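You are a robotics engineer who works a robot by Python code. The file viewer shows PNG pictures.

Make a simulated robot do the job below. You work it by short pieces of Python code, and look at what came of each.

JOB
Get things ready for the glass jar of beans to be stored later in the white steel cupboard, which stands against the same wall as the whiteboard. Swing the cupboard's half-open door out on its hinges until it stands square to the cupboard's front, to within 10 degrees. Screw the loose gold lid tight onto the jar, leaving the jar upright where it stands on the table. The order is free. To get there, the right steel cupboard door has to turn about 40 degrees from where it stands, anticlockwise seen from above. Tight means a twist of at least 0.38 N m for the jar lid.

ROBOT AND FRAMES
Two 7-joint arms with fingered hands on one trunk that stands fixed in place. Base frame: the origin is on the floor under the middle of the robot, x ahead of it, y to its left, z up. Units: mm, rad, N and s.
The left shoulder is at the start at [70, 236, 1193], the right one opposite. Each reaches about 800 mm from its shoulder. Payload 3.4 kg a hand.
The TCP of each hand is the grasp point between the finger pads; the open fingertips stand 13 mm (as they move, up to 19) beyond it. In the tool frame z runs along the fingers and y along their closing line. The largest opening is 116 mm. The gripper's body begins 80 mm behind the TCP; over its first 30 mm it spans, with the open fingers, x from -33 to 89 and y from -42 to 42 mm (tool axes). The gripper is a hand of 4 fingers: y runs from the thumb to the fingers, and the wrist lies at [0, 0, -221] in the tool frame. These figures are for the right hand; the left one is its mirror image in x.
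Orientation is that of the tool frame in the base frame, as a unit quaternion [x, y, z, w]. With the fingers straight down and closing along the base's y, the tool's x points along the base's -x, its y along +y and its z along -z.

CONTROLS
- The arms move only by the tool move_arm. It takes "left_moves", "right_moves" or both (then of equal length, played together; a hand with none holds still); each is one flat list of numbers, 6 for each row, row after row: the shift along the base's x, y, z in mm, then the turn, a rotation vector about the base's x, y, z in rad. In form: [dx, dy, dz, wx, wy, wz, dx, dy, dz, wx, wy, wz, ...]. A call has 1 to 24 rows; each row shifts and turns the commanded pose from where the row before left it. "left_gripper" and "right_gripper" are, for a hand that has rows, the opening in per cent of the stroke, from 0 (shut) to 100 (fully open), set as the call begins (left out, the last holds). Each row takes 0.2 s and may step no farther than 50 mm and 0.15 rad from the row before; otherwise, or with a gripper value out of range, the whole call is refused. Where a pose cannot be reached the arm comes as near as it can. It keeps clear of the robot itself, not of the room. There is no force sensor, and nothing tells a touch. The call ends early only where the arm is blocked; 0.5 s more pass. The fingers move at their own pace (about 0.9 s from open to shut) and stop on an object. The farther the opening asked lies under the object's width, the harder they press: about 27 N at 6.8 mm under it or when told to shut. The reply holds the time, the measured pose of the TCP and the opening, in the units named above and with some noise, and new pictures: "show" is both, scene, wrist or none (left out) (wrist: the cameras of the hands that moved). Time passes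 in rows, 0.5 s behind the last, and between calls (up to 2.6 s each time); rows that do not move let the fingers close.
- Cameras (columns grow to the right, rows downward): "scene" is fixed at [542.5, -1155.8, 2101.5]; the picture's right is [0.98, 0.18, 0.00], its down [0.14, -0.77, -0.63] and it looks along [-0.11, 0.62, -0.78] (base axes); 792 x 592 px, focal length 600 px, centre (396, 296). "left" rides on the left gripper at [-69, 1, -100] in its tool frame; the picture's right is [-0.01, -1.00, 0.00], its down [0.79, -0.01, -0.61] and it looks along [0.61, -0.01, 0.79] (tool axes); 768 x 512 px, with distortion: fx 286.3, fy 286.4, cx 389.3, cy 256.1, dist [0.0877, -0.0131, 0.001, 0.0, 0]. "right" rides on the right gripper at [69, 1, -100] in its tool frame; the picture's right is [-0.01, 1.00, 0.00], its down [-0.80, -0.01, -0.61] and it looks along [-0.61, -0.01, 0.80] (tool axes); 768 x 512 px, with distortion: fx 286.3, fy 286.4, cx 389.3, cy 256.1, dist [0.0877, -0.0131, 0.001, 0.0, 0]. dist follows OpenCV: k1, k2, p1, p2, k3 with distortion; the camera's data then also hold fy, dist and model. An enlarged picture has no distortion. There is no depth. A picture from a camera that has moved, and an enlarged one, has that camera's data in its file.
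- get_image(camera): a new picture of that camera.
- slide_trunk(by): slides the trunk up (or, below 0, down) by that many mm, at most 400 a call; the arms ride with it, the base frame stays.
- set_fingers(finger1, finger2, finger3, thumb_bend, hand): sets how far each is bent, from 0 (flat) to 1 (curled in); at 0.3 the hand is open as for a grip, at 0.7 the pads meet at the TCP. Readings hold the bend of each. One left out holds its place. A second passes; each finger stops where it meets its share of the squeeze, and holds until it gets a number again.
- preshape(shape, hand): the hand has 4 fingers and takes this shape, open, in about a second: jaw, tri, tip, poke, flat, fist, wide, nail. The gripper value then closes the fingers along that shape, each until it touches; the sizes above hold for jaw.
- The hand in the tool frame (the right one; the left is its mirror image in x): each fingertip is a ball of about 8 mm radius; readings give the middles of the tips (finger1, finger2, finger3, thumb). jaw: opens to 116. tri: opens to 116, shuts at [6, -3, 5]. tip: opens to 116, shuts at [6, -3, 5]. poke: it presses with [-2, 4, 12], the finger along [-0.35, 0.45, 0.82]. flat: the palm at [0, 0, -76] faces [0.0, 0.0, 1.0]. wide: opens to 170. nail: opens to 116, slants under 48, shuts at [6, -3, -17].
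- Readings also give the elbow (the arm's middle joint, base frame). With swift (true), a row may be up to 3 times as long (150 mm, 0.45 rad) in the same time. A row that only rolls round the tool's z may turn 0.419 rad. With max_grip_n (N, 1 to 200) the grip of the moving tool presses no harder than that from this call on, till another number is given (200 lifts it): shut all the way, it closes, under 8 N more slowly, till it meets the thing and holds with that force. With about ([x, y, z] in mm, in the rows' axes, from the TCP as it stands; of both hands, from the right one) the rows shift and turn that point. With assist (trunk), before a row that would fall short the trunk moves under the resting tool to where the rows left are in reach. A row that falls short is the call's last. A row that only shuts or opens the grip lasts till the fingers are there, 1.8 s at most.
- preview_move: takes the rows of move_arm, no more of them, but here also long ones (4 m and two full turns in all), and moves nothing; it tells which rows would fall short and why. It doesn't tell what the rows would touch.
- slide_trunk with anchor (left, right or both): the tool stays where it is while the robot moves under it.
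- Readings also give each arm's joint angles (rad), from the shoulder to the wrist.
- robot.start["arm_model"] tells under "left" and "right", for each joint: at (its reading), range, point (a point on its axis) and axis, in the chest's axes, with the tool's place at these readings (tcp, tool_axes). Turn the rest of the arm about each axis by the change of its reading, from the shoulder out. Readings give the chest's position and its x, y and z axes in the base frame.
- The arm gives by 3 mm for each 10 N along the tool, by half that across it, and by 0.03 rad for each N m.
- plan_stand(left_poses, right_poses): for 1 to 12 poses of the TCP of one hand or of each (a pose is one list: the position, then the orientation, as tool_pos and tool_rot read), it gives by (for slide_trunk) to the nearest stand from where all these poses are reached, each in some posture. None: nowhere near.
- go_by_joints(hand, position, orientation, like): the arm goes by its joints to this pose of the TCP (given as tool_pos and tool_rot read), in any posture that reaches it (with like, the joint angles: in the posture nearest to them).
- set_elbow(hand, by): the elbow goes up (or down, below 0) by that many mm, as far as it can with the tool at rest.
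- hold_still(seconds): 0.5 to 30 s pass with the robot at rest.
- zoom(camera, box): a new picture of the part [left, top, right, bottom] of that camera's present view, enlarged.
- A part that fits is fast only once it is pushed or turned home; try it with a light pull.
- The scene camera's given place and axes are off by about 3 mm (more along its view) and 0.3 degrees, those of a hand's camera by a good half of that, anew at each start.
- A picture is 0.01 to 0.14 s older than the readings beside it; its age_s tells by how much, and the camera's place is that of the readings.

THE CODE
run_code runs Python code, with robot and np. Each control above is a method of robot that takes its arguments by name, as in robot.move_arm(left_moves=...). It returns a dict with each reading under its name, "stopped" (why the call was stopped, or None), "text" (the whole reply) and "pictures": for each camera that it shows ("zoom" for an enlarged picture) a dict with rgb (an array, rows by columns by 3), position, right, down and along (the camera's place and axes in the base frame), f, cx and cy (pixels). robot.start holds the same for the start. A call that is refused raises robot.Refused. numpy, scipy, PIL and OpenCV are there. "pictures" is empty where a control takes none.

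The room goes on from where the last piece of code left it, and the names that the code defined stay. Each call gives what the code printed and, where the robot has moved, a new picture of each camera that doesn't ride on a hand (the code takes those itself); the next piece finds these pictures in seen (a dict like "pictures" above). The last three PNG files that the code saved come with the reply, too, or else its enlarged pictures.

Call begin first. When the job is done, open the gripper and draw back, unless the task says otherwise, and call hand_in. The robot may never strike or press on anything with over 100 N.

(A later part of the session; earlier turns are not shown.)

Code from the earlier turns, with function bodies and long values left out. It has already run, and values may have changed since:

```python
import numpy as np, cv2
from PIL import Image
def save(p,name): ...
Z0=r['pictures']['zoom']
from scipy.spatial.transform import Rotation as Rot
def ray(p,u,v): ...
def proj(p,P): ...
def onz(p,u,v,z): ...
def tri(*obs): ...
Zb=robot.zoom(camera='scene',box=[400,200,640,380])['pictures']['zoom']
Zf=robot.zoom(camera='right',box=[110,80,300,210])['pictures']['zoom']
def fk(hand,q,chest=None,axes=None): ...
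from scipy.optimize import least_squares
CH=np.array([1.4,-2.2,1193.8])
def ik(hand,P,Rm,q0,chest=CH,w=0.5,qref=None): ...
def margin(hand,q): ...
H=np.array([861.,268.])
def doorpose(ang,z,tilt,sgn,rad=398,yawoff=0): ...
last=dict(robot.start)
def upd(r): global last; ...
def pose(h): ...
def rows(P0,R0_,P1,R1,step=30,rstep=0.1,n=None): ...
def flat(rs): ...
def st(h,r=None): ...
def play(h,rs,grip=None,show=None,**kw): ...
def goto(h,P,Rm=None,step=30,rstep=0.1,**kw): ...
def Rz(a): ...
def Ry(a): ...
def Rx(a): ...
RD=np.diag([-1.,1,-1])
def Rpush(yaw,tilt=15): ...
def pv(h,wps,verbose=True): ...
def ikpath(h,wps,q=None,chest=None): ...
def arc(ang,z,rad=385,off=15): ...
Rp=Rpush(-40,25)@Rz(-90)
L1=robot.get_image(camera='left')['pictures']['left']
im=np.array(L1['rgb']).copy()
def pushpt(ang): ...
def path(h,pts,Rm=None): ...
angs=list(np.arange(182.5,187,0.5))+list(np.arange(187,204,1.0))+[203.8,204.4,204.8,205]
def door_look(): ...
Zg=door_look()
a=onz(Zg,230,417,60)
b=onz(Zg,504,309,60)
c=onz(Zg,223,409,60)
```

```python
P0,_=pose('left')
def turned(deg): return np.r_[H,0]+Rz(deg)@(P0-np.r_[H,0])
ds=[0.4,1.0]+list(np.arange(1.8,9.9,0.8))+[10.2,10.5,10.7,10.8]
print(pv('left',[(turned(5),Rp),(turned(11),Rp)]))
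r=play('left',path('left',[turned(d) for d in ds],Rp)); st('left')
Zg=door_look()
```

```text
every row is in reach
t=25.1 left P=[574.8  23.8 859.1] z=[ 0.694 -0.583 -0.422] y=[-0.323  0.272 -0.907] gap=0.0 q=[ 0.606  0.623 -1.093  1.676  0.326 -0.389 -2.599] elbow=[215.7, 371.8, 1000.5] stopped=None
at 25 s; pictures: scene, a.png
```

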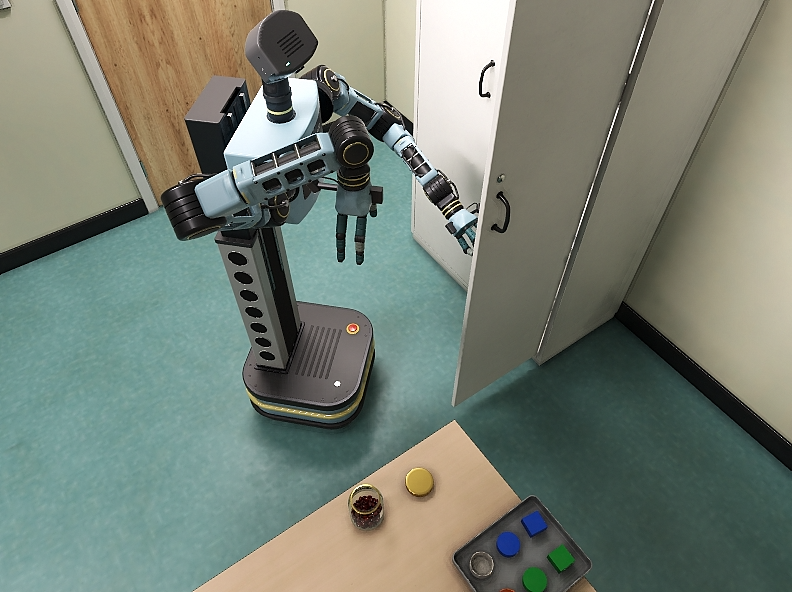

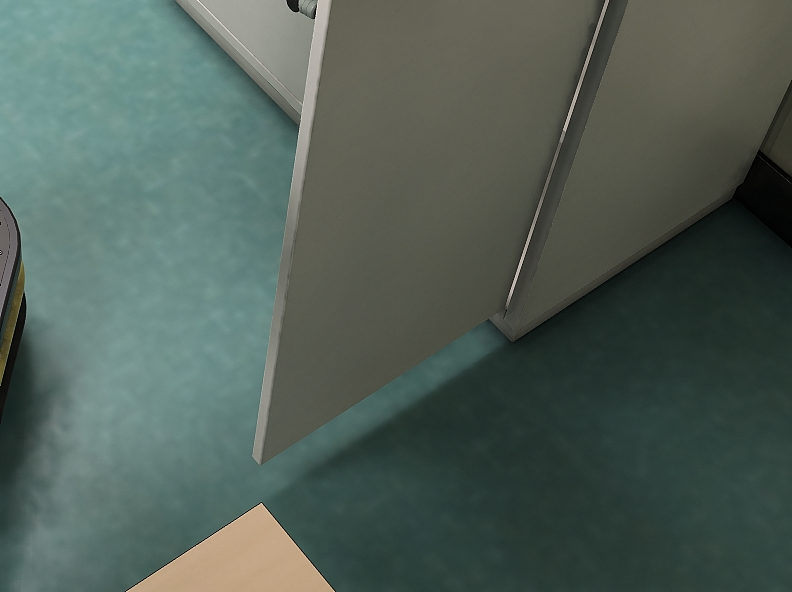

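```python
a=onz(Zg,261,464,60); b=onz(Zg,504,309,60)
print('door',a,b,np.degrees(np.arctan2(*(a-b)[1::-1]))%360)
wl=[([520,80,865],Rp),([420,180,880],Rp)]
print(pv('left',wl))
for P,Rm in wl: goto('left',P,Rm,step=20)
st('left')
Zg=door_look()
# fit circles of jar rim and lid
def show_crop(p,name): save(p,name)
print(robot.plan_stand(right_poses=[[390,-712,835]+list(Rot.from_matrix(Rz(a)@RD).as_quat()) for a in (0,90,180,270)]+[[496,-622,745]+list(Rot.from_matrix(Rz(a)@RD).as_quat()) for a in (0,90,180,270)])['text'])
for P in ([390,-712,835],[496,-622,745]):
  for dz in (0,-100,-200):
    q,e=ik('right',np.array(P,float),RD,np.array(last['right_joint angles']),CH+[0,0,dz]); print(P,dz,q,round(e,1),fk('right',q,CH+[0,0,dz])[2][3])
```

```text
door [560.222 -34.673  60.   ] [857.702 260.926  60.   ] 224.81828563606564
every row is in reach
t=28.7 left P=[421.1 179.9 879.7] z=[ 0.689 -0.586 -0.426] y=[-0.327  0.273 -0.905] gap=0.0 q=[-0.4    1.297 -0.347  2.255 -0.098 -0.126 -2.149] elbow=[65.6, 496.1, 1097.3] stopped=None
by: None
[390, -712, 835] 0 [ 1.04   1.018 -0.836  0.2   -1.892  1.347  0.686] 8.0 [ 218.598 -458.354 1129.555]
[390, -712, 835] -100 [ 1.106  1.16  -0.686  0.47  -2.056  1.609  0.791] 0.0 [ 191.718 -480.289 1058.225]
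[390, -712, 835] -200 [-1.012  2.08   0.282  0.41  -0.75   1.537  0.727] 0.0 [ 202.518 -471.688 1045.84 ]
[496, -622, 745] 0 [ 0.975  0.747 -0.805  0.199 -1.987  1.162  0.932] 31.9 [ 258.283 -407.458 1090.749]
[496, -622, 745] -100 [ 1.168  0.782 -0.686  0.199 -2.202  1.392  0.915] 7.4 [ 268.309 -416.617 1034.166]
[496, -622, 745] -200 [ 1.294  0.919 -0.843  0.443 -2.099  1.628  1.018] 0.0 [ 250.373 -441.274  963.316]
at 29 s; pictures: scene, a.png
```

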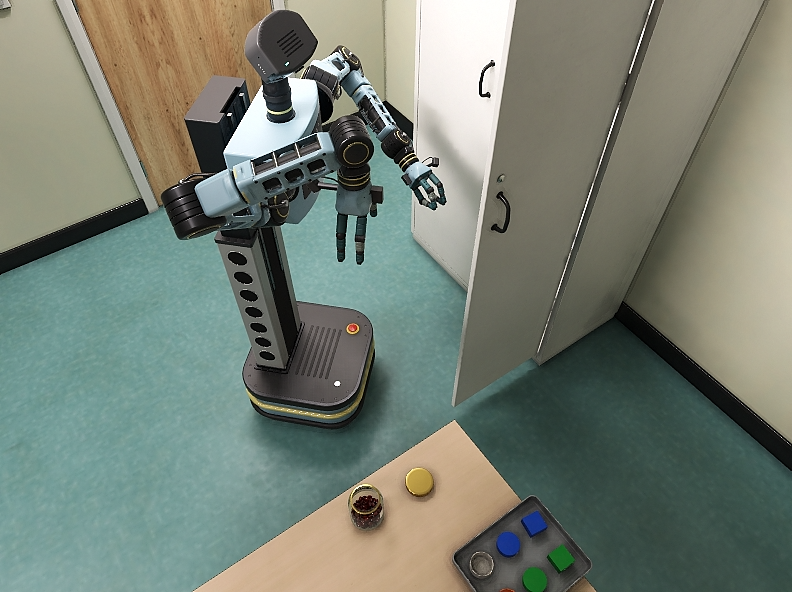

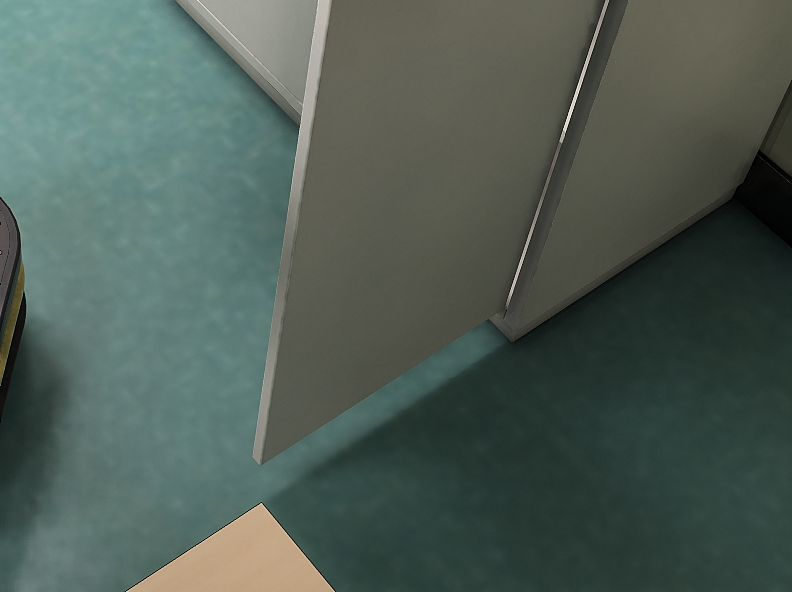

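```python
def qd(Rm): return [float(x) for x in Rot.from_matrix(Rm).as_quat()]
for P in ([390,-712,835],[496,-622,745]):
    print(P,[(a,robot.plan_stand(right_poses=[P+qd(Rz(a)@RD)])['text']) for a in (0,60,120,180,240,300)])
r=upd(robot.slide_trunk(by=-140)); print(r['text'])
wr=[([380,-560,1040],RD),([400,-620,950],RD)]
print(pv('right',wr)); ikpath('right',wr)
```

```text
[390, -712, 835] [(0, 'by: None'), (60, 'by: None'), (120, 'by: None'), (180, 'by: None'), (240, 'by: None'), (300, 'by: None')]
[496, -622, 745] [(0, 'by: None'), (60, 'by: None'), (120, 'by: None'), (180, 'by: None'), (240, 'by: None'), (300, 'by: None')]
clock: 30.9
left_tool_pos: [422.3, 180.1, 741.2]
left_tool_rot: [-0.356, 0.766, -0.487, 0.224]
left_finger_gap: 0.0
left_shape: jaw
left_bend: [0.71, 0.72, 0.72, 0.7]
left_fingertips: [[-19.2, 6.0, 5.2], [19.3, 5.3, 4.1], [19.0, -4.5, 3.8], [-18.8, -3.1, 3.7]]
left_joint angles: [-0.408, 1.288, -0.335, 2.258, -0.024, -0.129, -2.225]
left_elbow: [62.9, 495.7, 959.3]
right_tool_pos: [311.9, -331.7, 1102.8]
right_tool_rot: [0.0, 1.0, 0.0, -0.001]
right_finger_gap: 115.9
right_shape: jaw
right_bend: [0.3, 0.3, 0.3, 0.3]
right_fingertips: [[18.7, 66.5, 5.0], [-18.8, 66.2, 5.3], [-19.0, -65.9, 5.1], [19.0, -65.6, 5.4]]
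right_joint angles: [0.293, 2.244, 0.288, 1.923, -0.714, 1.827, 2.039]
right_elbow: [48.7, -445.7, 1227.2]
trunk travel left (down, up): [-555.0, 385.0]
chest position: [1.1, 0.1, 1048.2]
chest axes: [[1.0, 0.0, -0.0012], [0.0, 1.0, -0.0001], [0.0012, 0.0001, 1.0]]
every row is in reach
[ 380 -560 1040] [-0.011  2.077  0.098  1.276 -1.101  1.787  1.355] 0.0 [[99.0, -472.0, 1184.0], [380.0, -560.0, 1262.0]]
[ 400 -620  950] [-0.287  1.993  0.12   1.095 -1.125  1.596  1.187] 0.0 [[129.0, -482.0, 1152.0], [400.0, -620.0, 1172.0]]
at 31 s; pictures: scene
```

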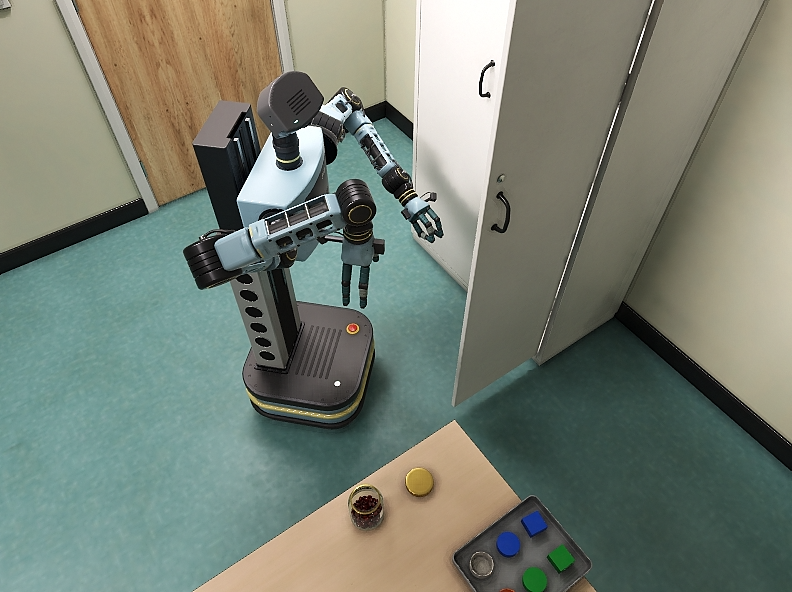

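```python
for P,Rm in wr: goto('right',P,Rm)
st('right')
R1=robot.get_image(camera='right')['pictures']['right']; save(R1,'r.png')
def zoom_at(cam,P,half):
    p=robot.get_image(camera=cam)['pictures'][cam]
    u,v=proj(p,P)[0]; h,w=p['rgb'].shape[:2]
    hw=half*w/h
    u=np.clip(u,hw,w-hw); v=np.clip(v,half,h-half)
    return robot.zoom(camera=cam,box=[int(u-hw),int(v-half),int(u+hw),int(v+half)])['pictures']['zoom']
Zj1=zoom_at('right',[390,-712,810],85); save(Zj1,'a.png')
Zl1=zoom_at('right',[496,-622,750],50); save(Zl1,'b.png')
```

```text
t=35.1 right P=[ 398.3 -620.9  953.2] z=[ 0.002  0.002 -1.   ] y=[-0.002  1.     0.002] gap=115.9 q=[-0.223  2.028  0.024  1.119 -1.072  1.576  1.176] elbow=[124.7, -479.9, 1161.0] stopped=None
at 35 s; pictures: scene, r.png, a.png, b.png
```

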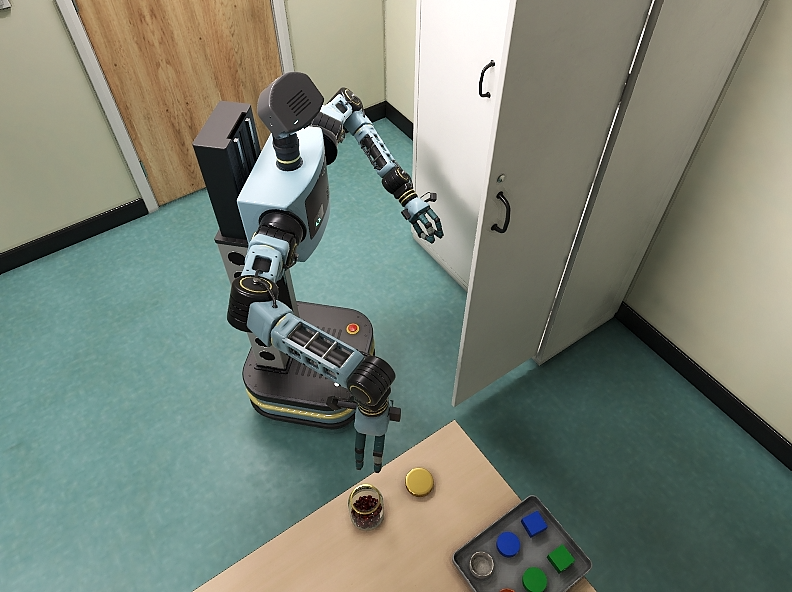

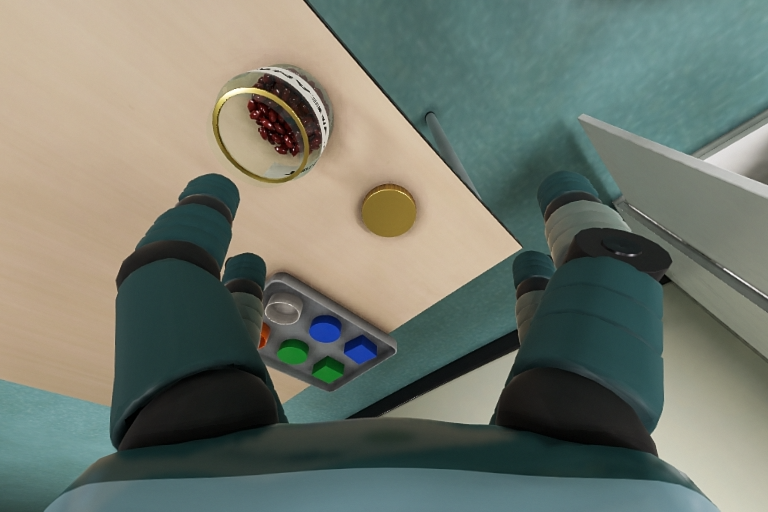

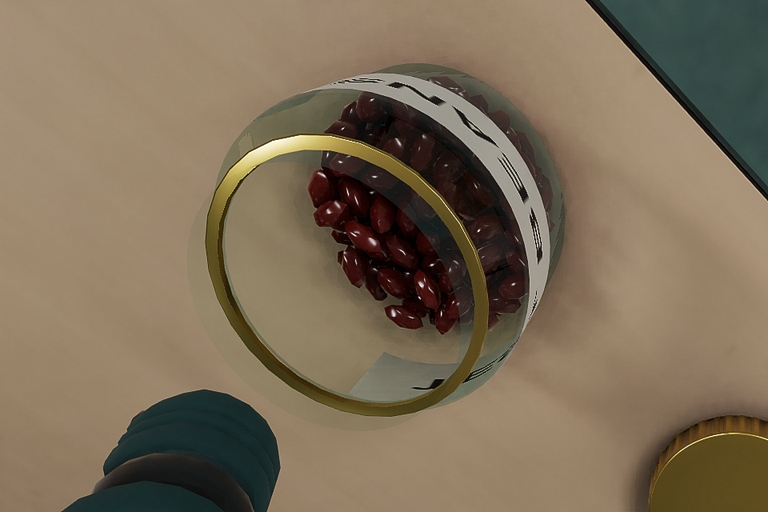

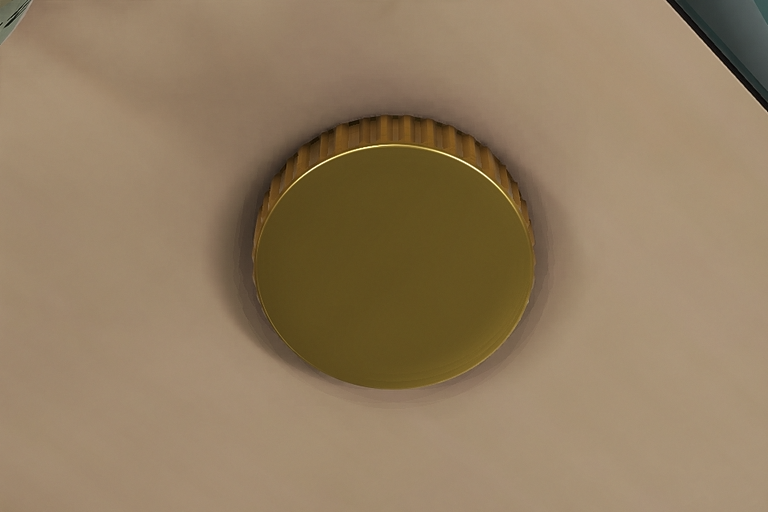

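```python
views={'j':[Zj1],'l':[Zl1]}
for P,yaw in (([400,-680,930],70),([400,-680,930],150)):
    print(pv('right',[(P,Rz(yaw)@RD)]))
    goto('right',P,Rz(yaw)@RD); st('right')
    views['j'].append(zoom_at('right',[390,-712,810],90)); views['l'].append(zoom_at('right',[496,-622,750],55))
def sheet(ps,name,cols=2,sc=1):
    ims=[np.asarray(p['rgb'] if isinstance(p,dict) else p) for p in ps]
    h=max(i.shape[0] for i in ims); w=max(i.shape[1] for i in ims); n=len(ims); rws=(n+cols-1)//cols
    out=np.zeros((h*rws,w*cols,3),np.uint8)
    for k,i in enumerate(ims): out[k//cols*h:k//cols*h+i.shape[0],k%cols*w:k%cols*w+i.shape[1]]=i
    if sc!=1: out=cv2.resize(out,None,fx=sc,fy=sc,interpolation=cv2.INTER_AREA)
    Image.fromarray(out).save(name)
sheet(views['j'][1:]+views['l'][1:],'a.png')
```

```text
every row is in reach
t=38.2 right P=[ 399.6 -679.3  929.6] z=[ 0.002  0.004 -1.   ] y=[-0.939  0.344 -0.001] gap=115.9 q=[-0.646  2.03   0.267  0.717 -1.009  1.58  -0.29 ] elbow=[169.6, -478.4, 1131.4] stopped=None
every row is in reach
t=41.6 right P=[ 400.  -681.1  928.6] z=[-0.001  0.002 -1.   ] y=[-0.499 -0.867 -0.001] gap=115.9 q=[-0.688  2.018  0.347  0.695 -1.058  1.599 -1.691] elbow=[168.1, -478.8, 1130.3] stopped=None
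at 42 s; pictures: scene, a.png
```

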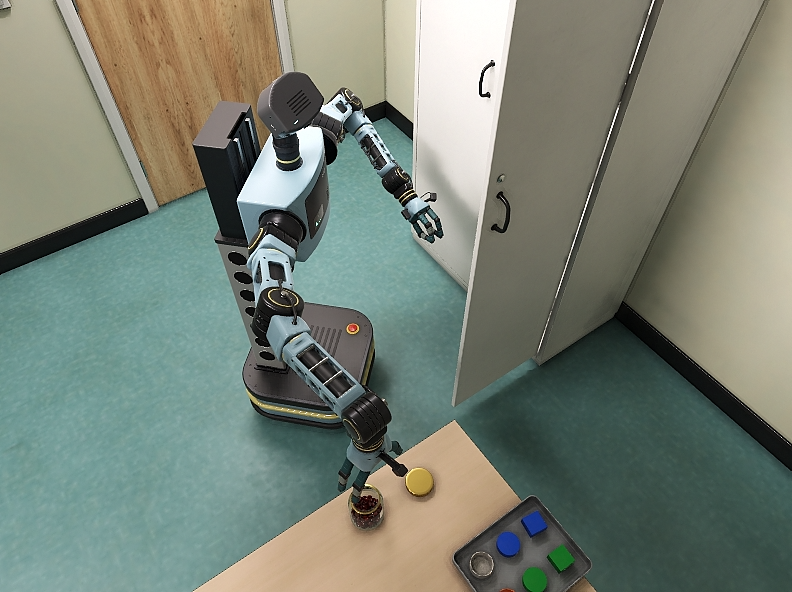

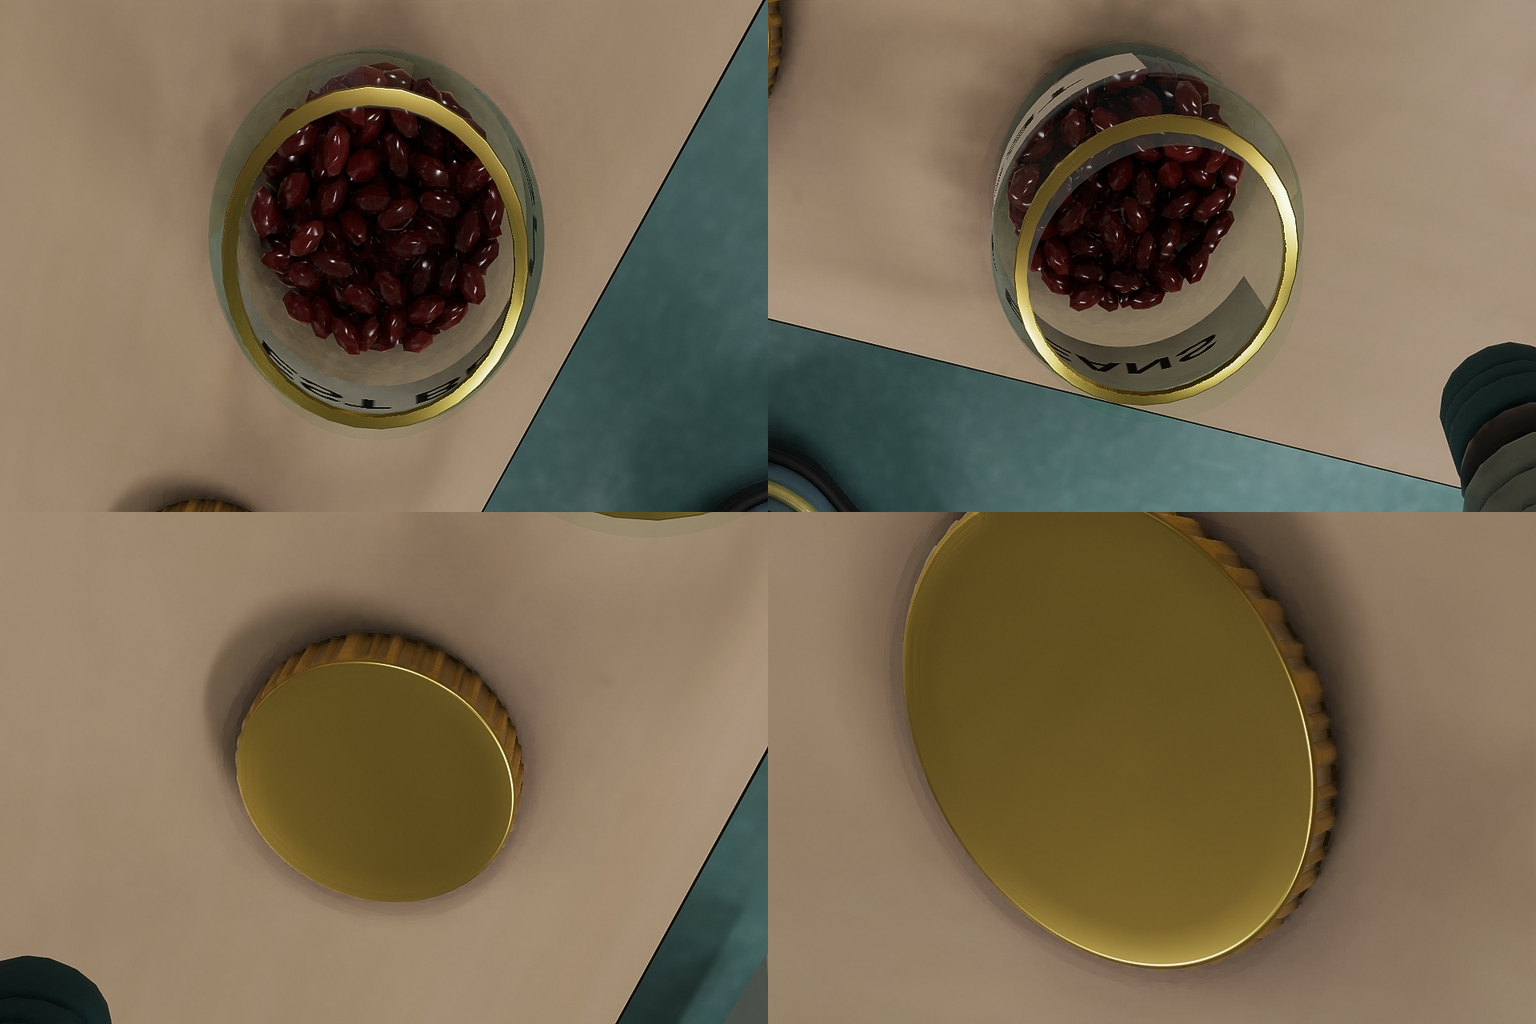

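```python
def goldmask(p,smin=110):
    hsv=cv2.cvtColor(np.asarray(p['rgb']).astype(np.uint8),cv2.COLOR_RGB2HSV)
    return ((hsv[...,0]>=20)&(hsv[...,0]<=32)&(hsv[...,1]>smin)&(hsv[...,2]>45)).astype(np.uint8)
def hullpts(p,P,rmax,smin=110,opn=2):
    m=goldmask(p,smin); m=cv2.morphologyEx(m,cv2.MORPH_OPEN,np.ones((opn,opn),np.uint8))
    t=np.linspace(0,2*np.pi,60); c=proj(p,np.c_[P[0]+rmax*np.cos(t),P[1]+rmax*np.sin(t),0*t+P[2]])
    roi=np.zeros_like(m); cv2.fillPoly(roi,[c.astype(np.int32)],1); m*=roi
    ys,xs=np.nonzero(m); h=cv2.convexHull(np.c_[xs,ys].astype(np.int32))[:,0]
    hh,ww=m.shape
    return h[(h[:,0]>1)&(h[:,1]>1)&(h[:,0]<ww-2)&(h[:,1]<hh-2)].astype(float)
def fitc(obs,x0,fixz=None):
    O=[];D=[]
    for p,pts in obs:
        for u,v in pts:
            o,d=ray(p,u,v);O.append(o);D.append(d)
    O=np.array(O);D=np.array(D)
    def f(x):
        z=x[2] if fixz is None else fixz
        X=O+D*((z-O[:,2])/D[:,2])[:,None]
        return np.linalg.norm(X[:,:2]-x[:2],axis=1)-x[3]
    r=least_squares(f,x0,loss='soft_l1',f_scale=0.3)
    if fixz is not None: r.x[2]=fixz
    return r.x,np.median(np.abs(f(r.x)))
def draw(p,circs,im=None):
    im=np.array(p['rgb']).astype(np.uint8).copy() if im is None else im
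    t=np.linspace(0,2*np.pi,72)
    for k,(x,y,z,r) in enumerate(circs):
        for u,v in proj(p,np.c_[x+r*np.cos(t),y+r*np.sin(t),0*t+z]):
            if abs(u)<3000 and abs(v)<3000: cv2.circle(im,(int(round(u)),int(round(v))),1,[(255,0,0),(0,0,255),(0,255,0),(255,0,255)][k%4],-1)
    return im
oj=[(p,hullpts(p,[390,-712,829],48)) for p in views['j']]
cj,e=fitc(oj,[390,-712,829,35]); print('jar ring',cj,e)
for o in oj+[(Z0,hullpts(Z0,[390,-712,829],48)),(Zf,hullpts(Zf,[390,-712,829],48))]: print('  ',fitc([o],cj,cj[2]))
ol=[(p,hullpts(p,[496,-622,753],45,opn=5)) for p in views['l']]
cl,e=fitc(ol,[496,-622,753,33]); print('lid',cl,e)
for o in ol+[(Z0,hullpts(Z0,[496,-622,753],45,opn=5))]: print('  ',fitc([o],cl,cl[2]))
sheet([draw(p,[cj,cj+[0,0,8,0]]) for p in views['j']]+[draw(p,[cl,cl+[0,0,-15,0]]) for p in views['l']],'a.png',cols=3,sc=0.8)
```

```text
jar ring [ 392.318 -710.614  833.749   32.394] 0.2539102857634745
   (array([ 392.301, -710.83 ,  833.749,   32.473]), np.float64(0.04569462418418624))
   (array([ 392.133, -710.76 ,  833.749,   32.238]), np.float64(0.0845791064606054))
   (array([ 392.938, -709.303,  833.749,   32.35 ]), np.float64(0.046816639999441634))
   (array([ 394.168, -712.294,  833.749,   32.131]), np.float64(0.10146364719351908))
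   (array([ 391.197, -712.115,  833.749,   32.414]), np.float64(0.15267323374838426))
lid [ 498.083 -619.463  754.627   31.861] 0.45765557943580504
   (array([ 497.954, -620.069,  754.627,   31.914]), np.float64(0.11634351344535077))
   (array([ 497.801, -619.646,  754.627,   31.82 ]), np.float64(0.0692127362978141))
   (array([ 498.805, -617.959,  754.627,   31.805]), np.float64(0.1340456130928569))
   (array([ 498.807, -620.958,  754.627,   31.491]), np.float64(0.10625247308747632))
at 42 s; pictures: a.png
```

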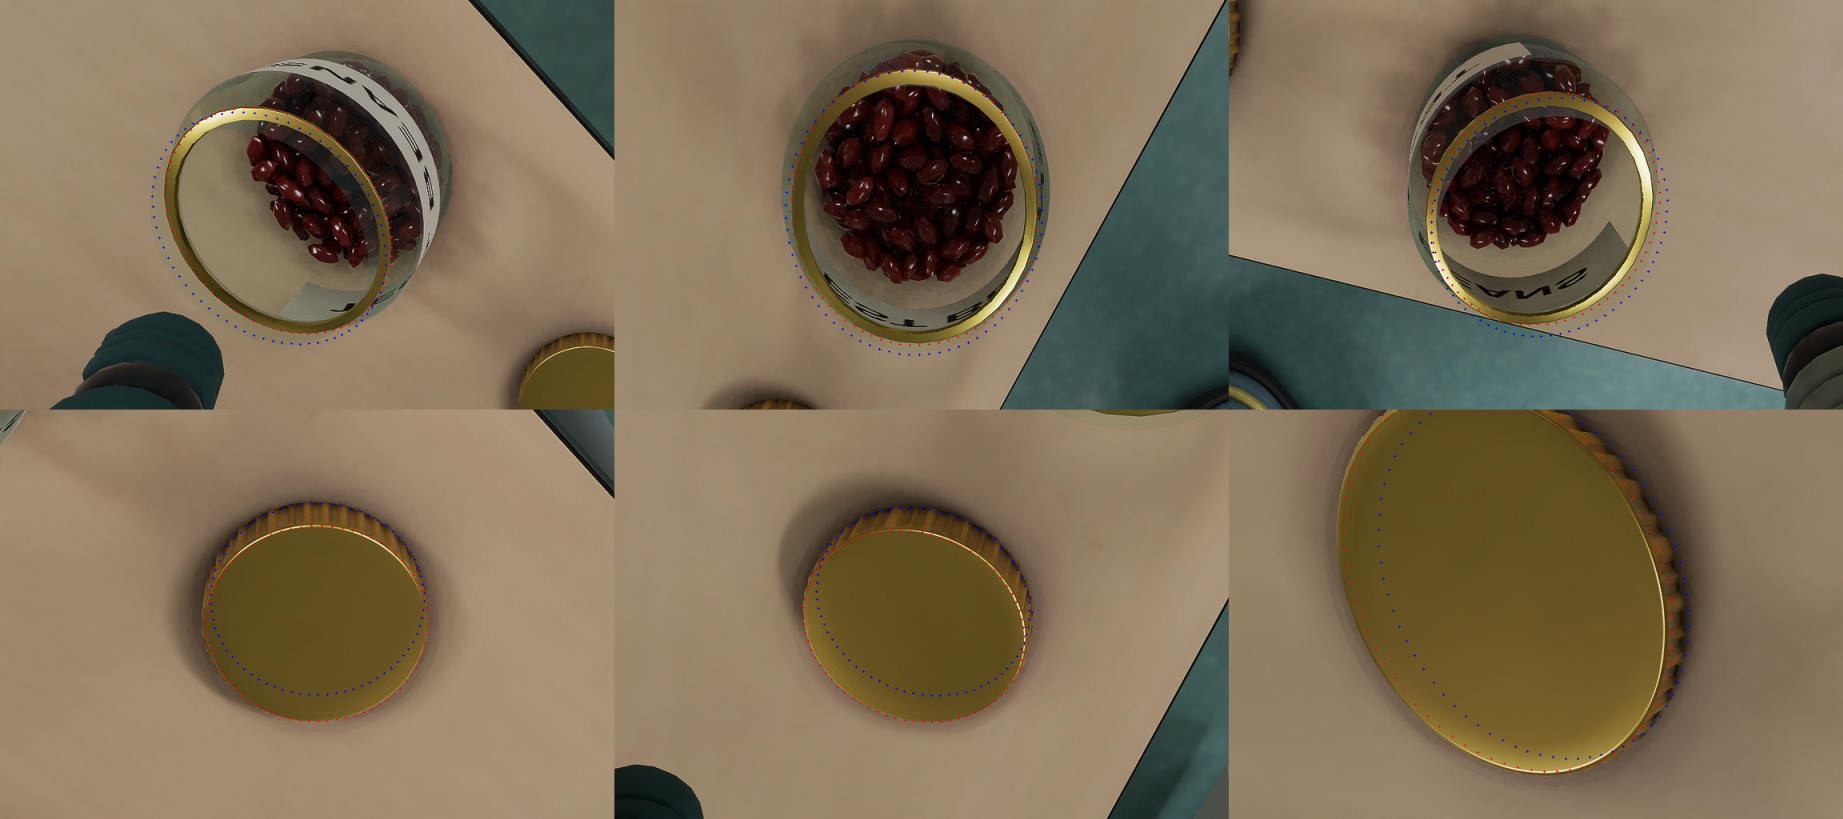

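```python
print(last['chest position'],last['chest axes'])
q=np.array(last['right_joint angles'])
print(fk('right',q,np.array(last['chest position']),last['chest axes'])[0],last['right_tool_pos'])
for q4 in (0.035,0.1,0.2,0.3,0.4,0.5,0.6,0.7):
    qq=q.copy(); qq[3]=q4; pts=fk('right',qq)[2]; print(q4,np.linalg.norm(pts[5]-pts[1]).round(1),end='; ')
print()
for P in ([392.4,-710.4,900],[392.4,-710.4,870],[392.4,-710.4,850],[392.4,-710.4,830],[392.4,-710.4,800],[498,-619.5,830],[498,-619.5,800],[498,-619.5,752]):
    print(P,pv('right',[(P,Rz(150)@RD)]))
for d in (0,3,6,10,15):
    P=np.array([392.4,-710.4,850])-d*np.array([.564,-.826,0])
    print(d,robot.plan_stand(right_poses=[[float(x) for x in P]+qd(Rz(60)@RD)])['text'])
```

```text
[0.7, -0.5, 1048.5] [[1.0, 0.0, -0.0016], [0.0, 1.0, 0.0008], [0.0016, -0.0008, 1.0]]
[ 397.437 -678.64   930.49 ] [400.0, -681.1, 928.6]
0.035 578.0; 0.1 579.3; 0.2 580.0; 0.3 579.2; 0.4 577.0; 0.5 573.4; 0.6 568.4; 0.7 561.9; 
[392.4, -710.4, 900] every row is in reach
[392.4, -710.4, 870] every row is in reach
[392.4, -710.4, 850] every row is in reach
[392.4, -710.4, 830] every row is in reach
[392.4, -710.4, 800] every row is in reach
[498, -619.5, 830] every row is in reach
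[498, -619.5, 800] right hand would fall short: row 1 (row 1: joint 1 at its end (1 is at the shoulder); short by 17.0 mm and 0.0 rad; another posture of the arm reaches the last pose; with assist the robot looks for a place from which the rows are in reach)
[498, -619.5, 752] right hand would fall short: row 1 (row 1: joint 1 at its end (1 is at the shoulder); short by 49.0 mm and 0.0 rad; another posture of the arm reaches the last pose; with assist the robot looks for a place from which the rows are in reach)
0 by: None
3 by: None
6 by: None
10 by: None
15 by: None
at 42 s; pictures: scene
```

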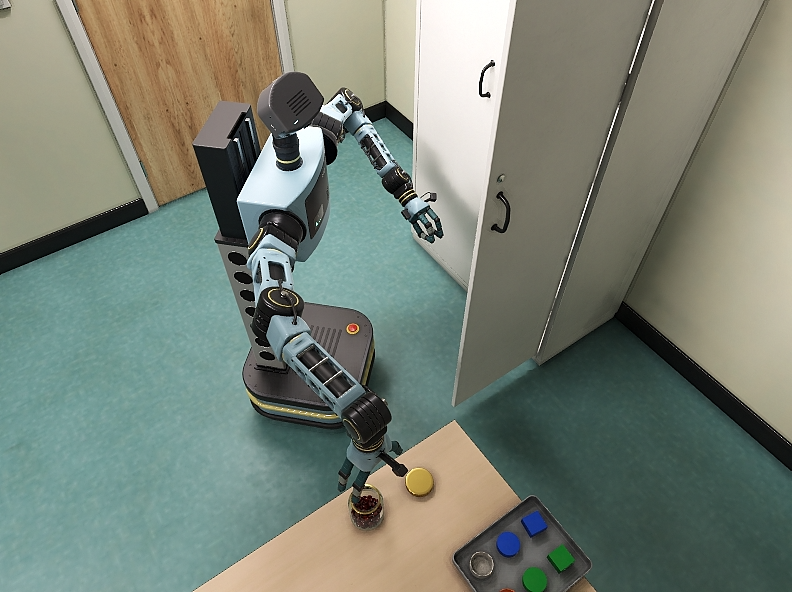

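```python
JAR=np.array([392.4,-710.4]); LID=np.array([498.1,-619.5])
goto('right',[370,-600,1020],Rz(150)@RD); st('right')
ch=np.array(last['chest position'])
for q0 in ([1.5,1.0,-1.57,0.6,-1.57,1.5,0],[1.5,1.0,0,0.6,0,-1.5,0],[1.5,1.0,-2.2,0.6,-0.8,1.5,0],[1.5,1.0,-0.8,0.6,-2.3,1.5,0]):
    print('seed',q0)
    for P,dz in (([370,-600,1020],0),(np.r_[LID,760],-65),(np.r_[JAR,860],35)):
        q,e=ik('right',np.array(P,float),Rz(150)@RD,np.array(q0,float),ch+[0,0,dz]); print('  ',q,round(e,1),fk('right',q,ch+[0,0,dz])[2][3])
```

```text
t=43.2 right P=[ 370.8 -599.8 1020.3] z=[ 0.003 -0.003 -1.   ] y=[-0.499 -0.867  0.001] gap=115.9 q=[-0.019  1.915  0.218  1.206 -1.309  1.864 -1.332] elbow=[99.1, -492.8, 1146.9] stopped=None
seed [1.5, 1.0, -1.57, 0.6, -1.57, 1.5, 0]
   [ 2.896  1.351 -2.536  1.192 -1.492  1.977 -1.317] 0.8 [ 110.458 -498.643 1119.227]
   [ 1.554  0.962 -1.563  0.441 -1.569  1.562 -1.569] 0.0 [ 249.19  -443.399  984.023]
   [ 1.546  1.222 -1.556  0.472 -1.567  1.562 -1.797] 0.0 [ 189.731 -482.613 1084.127]
seed [1.5, 1.0, 0, 0.6, 0, -1.5, 0]
   [ 2.169  0.764  2.374  0.12  -2.832 -1.977  1.194] 58.2 [ 232.512 -438.908 1138.226]
   [ 1.253  0.7    0.231  0.439 -0.022 -1.771  1.359] 0.0 [ 272.824 -416.645  949.301]
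   [ 1.13   0.929  0.35   0.471  0.01  -1.786  1.123] 0.0 [ 221.891 -460.392 1044.722]
seed [1.5, 1.0, -2.2, 0.6, -0.8, 1.5, 0]
   [ 2.896  1.351 -2.536  1.192 -1.492  1.977 -1.317] 0.8 [ 110.459 -498.643 1119.228]
   [ 1.742  0.926 -2.212  0.441 -1.069  1.461 -1.595] 0.0 [ 252.274 -440.165 1001.062]
   [ 1.822  1.189 -2.225  0.472 -1.153  1.47  -1.817] 0.0 [ 192.752 -480.72  1100.35 ]
seed [1.5, 1.0, -0.8, 0.6, -2.3, 1.5, 0]
   [ 2.896  1.351 -2.536  1.192 -1.492  1.977 -1.317] 0.8 [ 110.458 -498.644 1119.226]
   [ 1.354  0.918 -0.861  0.44  -2.114  1.671 -1.6  ] 0.0 [ 252.566 -439.411  965.642]
   [ 1.25   1.179 -0.823  0.472 -2.028  1.663 -1.82 ] 0.0 [ 193.163 -480.106 1066.205]
at 43 s; pictures: scene
```

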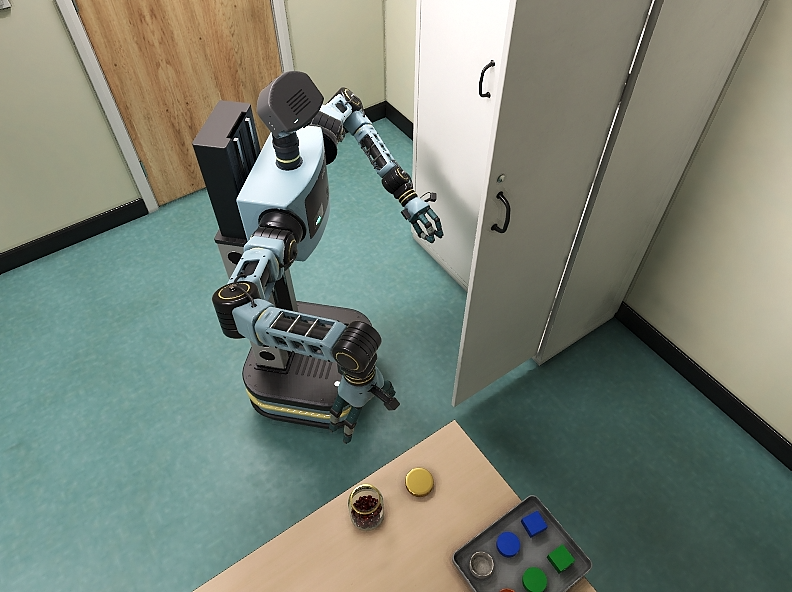

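```python
r=upd(robot.slide_trunk(by=120,anchor='right')); st('right'); print(last['chest position'])
ch=np.array(last['chest position'])
Pn=np.array([420,-610,990.])
q,e=ik('right',Pn,Rz(150)@RD,np.array([1.7,1.0,-1.7,0.9,-1.5,1.6,-1.6]),ch); print(q,e)
try:
    r=upd(robot.go_by_joints(hand='right',position=[float(x) for x in Pn],orientation=qd(Rz(150)@RD),like=[float(x) for x in q])); st('right')
except robot.Refused as ex: print('refused',ex)
```

```text
t=45.6 right P=[ 370.8 -598.4 1019.6] z=[ 0. -0. -1.] y=[-0.5   -0.866  0.   ] gap=115.9 q=[ 0.435  1.73  -0.367  1.415 -1.44   1.662 -1.26 ] elbow=[80.8, -510.0, 1210.2] stopped=None
[1.8, -0.5, 1169.5]
[ 1.769  1.425 -1.67   1.156 -1.583  1.672 -1.318] 0.001467755728689292
t=48.2 right P=[ 420.7 -610.5  989.2] z=[-0.001  0.002 -1.   ] y=[-0.499 -0.867 -0.001] gap=115.9 q=[ 1.337  1.428 -1.173  1.175 -1.665  1.712 -1.316] elbow=[137.6, -502.5, 1171.5] stopped=None
at 48 s; pictures: scene
```

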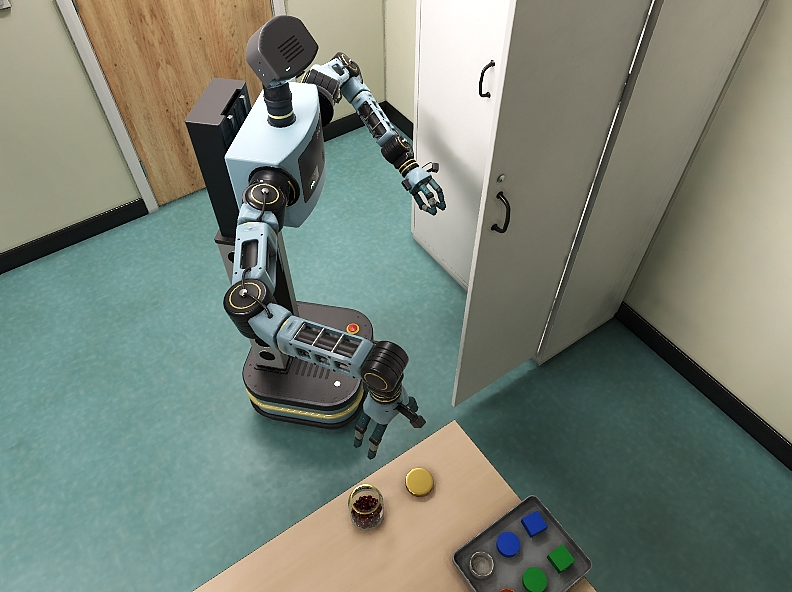

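```python
RG=Rz(210)@RD
print(pv('right',[(np.r_[LID,960],RG)]))
goto('right',np.r_[LID,960],RG,step=20); st('right')
r=upd(robot.slide_trunk(by=-100)); st('right'); print(last['chest position'])
R2=robot.get_image(camera='right')['pictures']['right']; save(R2,'r.png')
Zj4=zoom_at('right',[392,-710,805],70); Zl4=zoom_at('right',[498,-619,750],70)
save(Zj4,'a.png')
print(fitc([(Zl4,hullpts(Zl4,cl[:3],45,opn=5))],cl,cl[2]))
Image.fromarray(draw(Zj4,[cj,[*JAR,846,30],[*JAR,739.5,38]])).save('b.png')
```

```text
every row is in reach
t=51.0 right P=[ 496.3 -619.6  960.7] z=[-0.002 -0.001 -1.   ] y=[ 0.496 -0.868 -0.001] gap=115.9 q=[ 1.464  1.005 -1.218  0.541 -1.829  1.655 -2.576] elbow=[239.8, -451.6, 1164.9] stopped=None
t=52.7 right P=[ 497.3 -618.5  861.7] z=[-0.001 -0.004 -1.   ] y=[ 0.496 -0.868  0.003] gap=115.9 q=[ 1.48   1.009 -1.255  0.546 -1.805  1.649 -2.571] elbow=[237.5, -451.3, 1064.7] stopped=None
[2.3, -0.1, 1072.1]
(array([ 495.972, -620.741,  754.627,   31.853]), np.float64(0.21717053017768606))
at 53 s; pictures: scene, r.png, a.png, b.png
```

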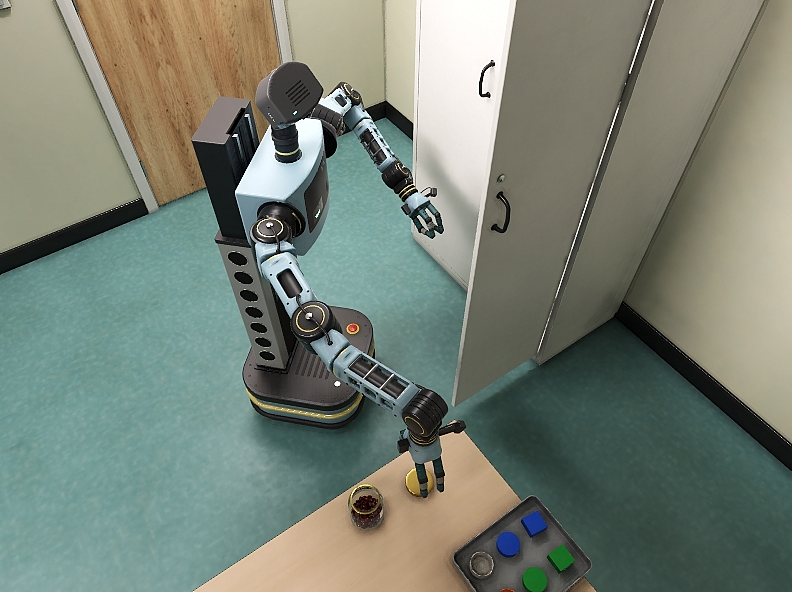

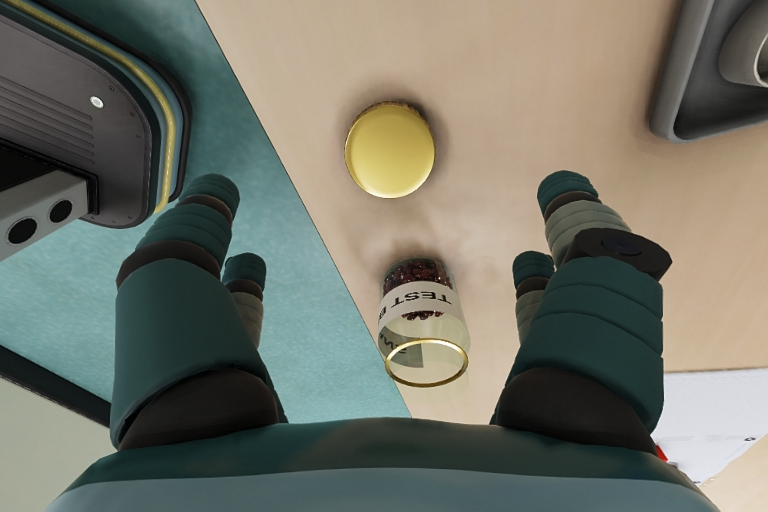

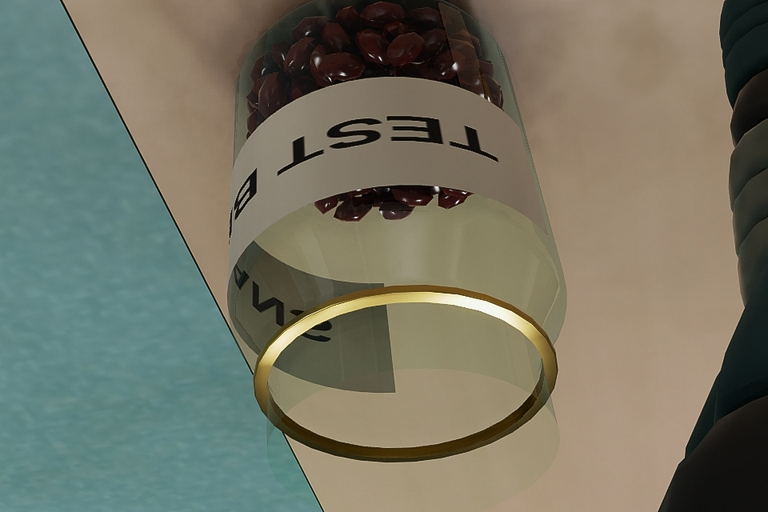

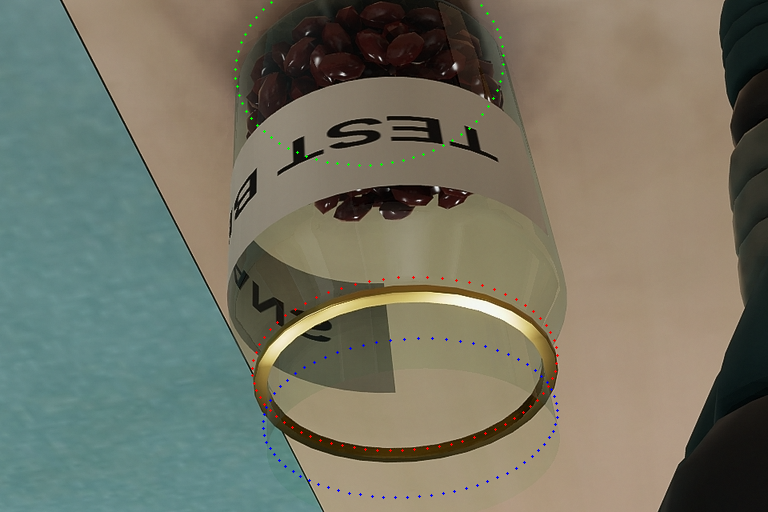

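```python
views['j'].append(Zj4); views['l'].append(Zl4)
def corr(p,x):
    B=np.stack([p['right'],p['down'],p['along']],1); U,_,Vt=np.linalg.svd(B); B=U@Vt
    B2=B@Rot.from_rotvec(x[3:6]).as_matrix()
    q=dict(p); q['position']=np.array(p['position'])+B@x[:3]; q['right'],q['down'],q['along']=B2.T; return q
def cres(p,pts,c):
    D=np.array(p['along'])+np.outer((pts[:,0]-p['cx'])/p['f'],p['right'])+np.outer((pts[:,1]-p['cy'])/p['f'],p['down'])
    X=p['position']+D*((c[2]-p['position'][2])/D[:,2])[:,None]
    return np.linalg.norm(X[:,:2]-c[:2],axis=1)-c[3]
def tres(p,pts,c,rt=1.6):
    # ring as torus: distance of ray to centre circle minus tube radius
    D=np.array(p['along'])+np.outer((pts[:,0]-p['cx'])/p['f'],p['right'])+np.outer((pts[:,1]-p['cy'])/p['f'],p['down'])
    D/=np.linalg.norm(D,axis=1)[:,None]
    X=p['position']+D*((c[2]-p['position'][2])/D[:,2])[:,None]
    e=X-np.r_[c[:3]]; rr=np.linalg.norm(e,axis=1); e/=rr[:,None]
    tg=np.cross([0,0,1.],e); n=np.cross(D,tg); n/=np.linalg.norm(n,axis=1)[:,None]
    return (rr-c[3])*np.abs((n*e).sum(1))-rt
oj=[(p,hullpts(p,[392,-710,835],46)) for p in views['j']+[Zf]]
ol=[(p,hullpts(p,cl[:3],42,opn=5)) for p in views['l']]
sj=hullpts(Z0,[392,-710,835],46); sl=hullpts(Z0,cl[:3],42,opn=5)
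def F(x):
    out=[]
    for p,pts in oj: out.append(tres(corr(p,x[8:14]),pts,x[:4])/np.sqrt(len(pts))*3)
    for p,pts in ol: out.append(cres(corr(p,x[8:14]),pts,x[4:8])/np.sqrt(len(pts))*3)
    ps=corr(Z0,x[14:20]); out.append(tres(ps,sj,x[:4])/np.sqrt(len(sj))*3); out.append(cres(ps,sl,x[4:8])/np.sqrt(len(sl))*3)
    out.append(x[8:11]/1.2); out.append(x[11:14]/0.002); out.append(x[14:17]/3); out.append(x[17:20]/0.004)
    return np.concatenate(out)
sol=least_squares(F,np.r_[cj-[0,0,0,1.6],cl,np.zeros(12)],x_scale=np.r_[np.ones(11),[.002]*3,1,1,1,[.002]*3])
x=sol.x; print(x[:4],x[4:8],x[8:11],x[11:14]*1000,x[14:17],x[17:]*1000,sol.cost)
CX=x[8:14]; SX=x[14:20]; cj2=x[:4]; cl2=x[4:8]
print([np.std(tres(corr(p,CX),pts,cj2)).round(2) for p,pts in oj],[np.std(cres(corr(p,CX),pts,cl2)).round(2) for p,pts in ol])
p=corr(Zj4,CX)
im=np.array(p['rgb']).astype(float); im=np.clip((im-[150,130,100])*3+128,0,255).astype(np.uint8)
sheet([im,draw(p,[cj2,[*cj2[:2],cj2[2]+17,29.5]],im.copy())],'a.png')
```

```text
[ 392.475 -709.595  837.716   30.185] [ 496.4   -619.995  760.774   31.183] [0.12  0.95  0.488] [-2.304 -0.332  0.294] [ 0.099 -0.979  2.134] [ 1.625 -0.598  2.292] 14.192996442630058
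[np.float64(0.35), np.float64(0.33), np.float64(0.65), np.float64(0.57), np.float64(0.19)] [np.float64(0.24), np.float64(0.61), np.float64(0.58), np.float64(0.65)]
at 53 s; pictures: a.png
```

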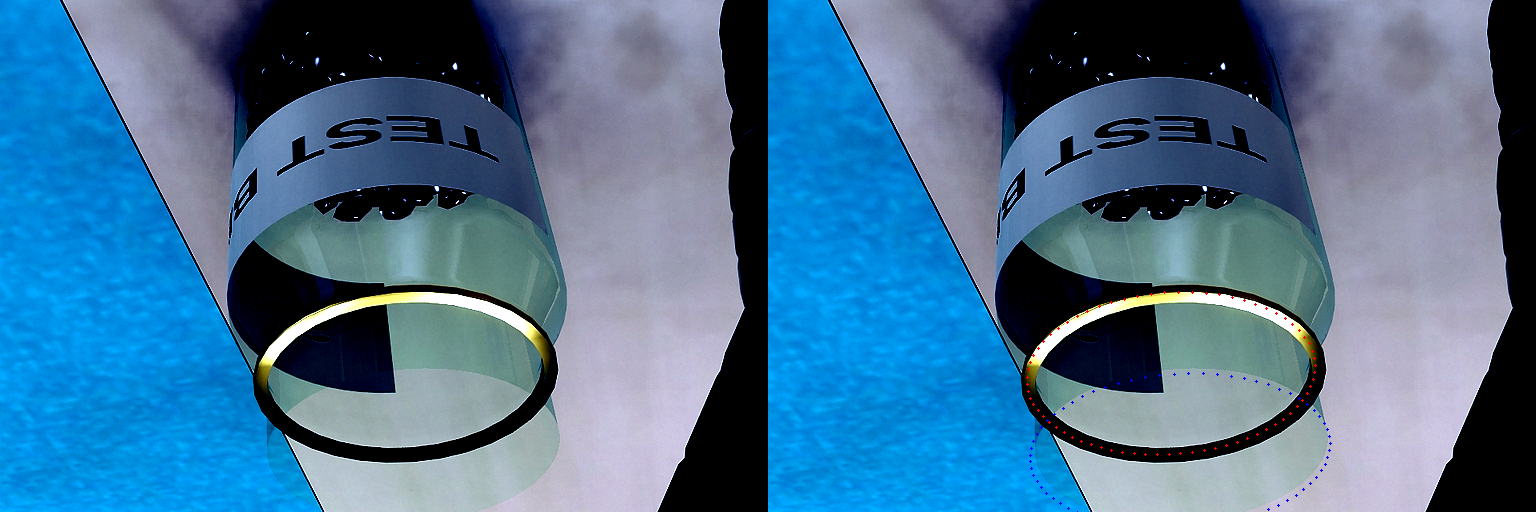

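```python
def meas(h='right',n=4):
    Ps=[];Qs=[];qs=[];cs=[];ax=[];ft=[];gp=[]
    for i in range(n):
        r=upd(robot.hold_still(seconds=0.5))
        Ps.append(r[h+'_tool_pos']);Qs.append(r[h+'_tool_rot']);qs.append(r[h+'_joint angles']);cs.append(r['chest position']);ax.append(r['chest axes']);ft.append(r[h+'_fingertips']);gp.append(r[h+'_finger_gap'])
    P=np.mean(Ps,0); Rm=Rot.from_quat(Qs).mean().as_matrix(); q=np.mean(qs,0); c=np.mean(cs,0); A=np.mean(ax,0)
    last[h+'_tool_pos']=P; last[h+'_tool_rot']=Rot.from_matrix(Rm).as_quat()
    Pf,Rf,_,_=fk(h,q,c,A)
    return dict(P=P,R=Rm,q=q,c=c,A=A,Pf=Pf,Rf=Rf,sP=np.std(Ps,0),sq=np.std(qs,0),sc=np.std(cs,0),ft=np.mean(ft,0),gap=np.mean(gp),Qs=Qs)
def yawof(Rm): return np.degrees(np.arctan2(-Rm[1,0],-Rm[0,0]))%360
def pm(m,tag=''):
    print(tag,'P',m['P'].round(1),'P-FK',(m['P']-m['Pf']).round(1),'yaw',round(yawof(m['R']),2),'fkyaw',round(yawof(m['Rf']),2),'z',m['R'][:2,2].round(4),'j7',m['q'][6].round(4),'j4',m['q'][3].round(3),'chest',m['c'].round(1),'gap',round(m['gap'],1))
m=meas(n=8); pm(m); print(m['sP'],m['sq'],m['sc'],m['Qs'])
print([robot.get_image(camera='right')['pictures']['right']['position'] for i in range(3)])
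r=play('right',[[0]*6],grip=0); 
r=upd(robot.slide_trunk(by=-72))
m=meas(); pm(m); print(m['ft'])
```

```text
P [ 496.6 -619.3  860.8] P-FK [ 1.6 -1.9 -1.3] yaw 209.77 fkyaw 209.79 z [-0.003 -0.005] j7 -2.571 j4 0.546 chest [   2.2   -0.2 1072.2] gap 115.9
[0.05  0.    0.071] [0. 0. 0. 0. 0. 0. 0.] [0. 0. 0.] [[0.967, 0.257, -0.002, 0.002], [0.967, 0.257, -0.002, 0.002], [0.967, 0.257, -0.002, 0.002], [0.967, 0.257, -0.002, 0.002], [0.967, 0.257, -0.002, 0.002], [0.967, 0.257, -0.002, 0.002], [0.967, 0.257, -0.002, 0.002], [0.967, 0.257, -0.002, 0.002]]
[array([ 556.5, -584.9,  960.7]), array([ 556.5, -584.9,  960.7]), array([ 556.5, -584.9,  960.7])]
 P [ 496.5 -618.6  789.1] P-FK [ 2.7 -0.4 -1.3] yaw 209.77 fkyaw 209.76 z [-0.003 -0.003] j7 -2.573 j4 0.543 chest [   0.9   -1.  1001. ] gap 0.1
[[ 19.3   6.7   4.2]
 [-18.9   4.7   3.6]
 [-18.9  -5.4   4. ]
 [ 19.   -2.7   3.5]]
at 65 s; pictures: scene
```

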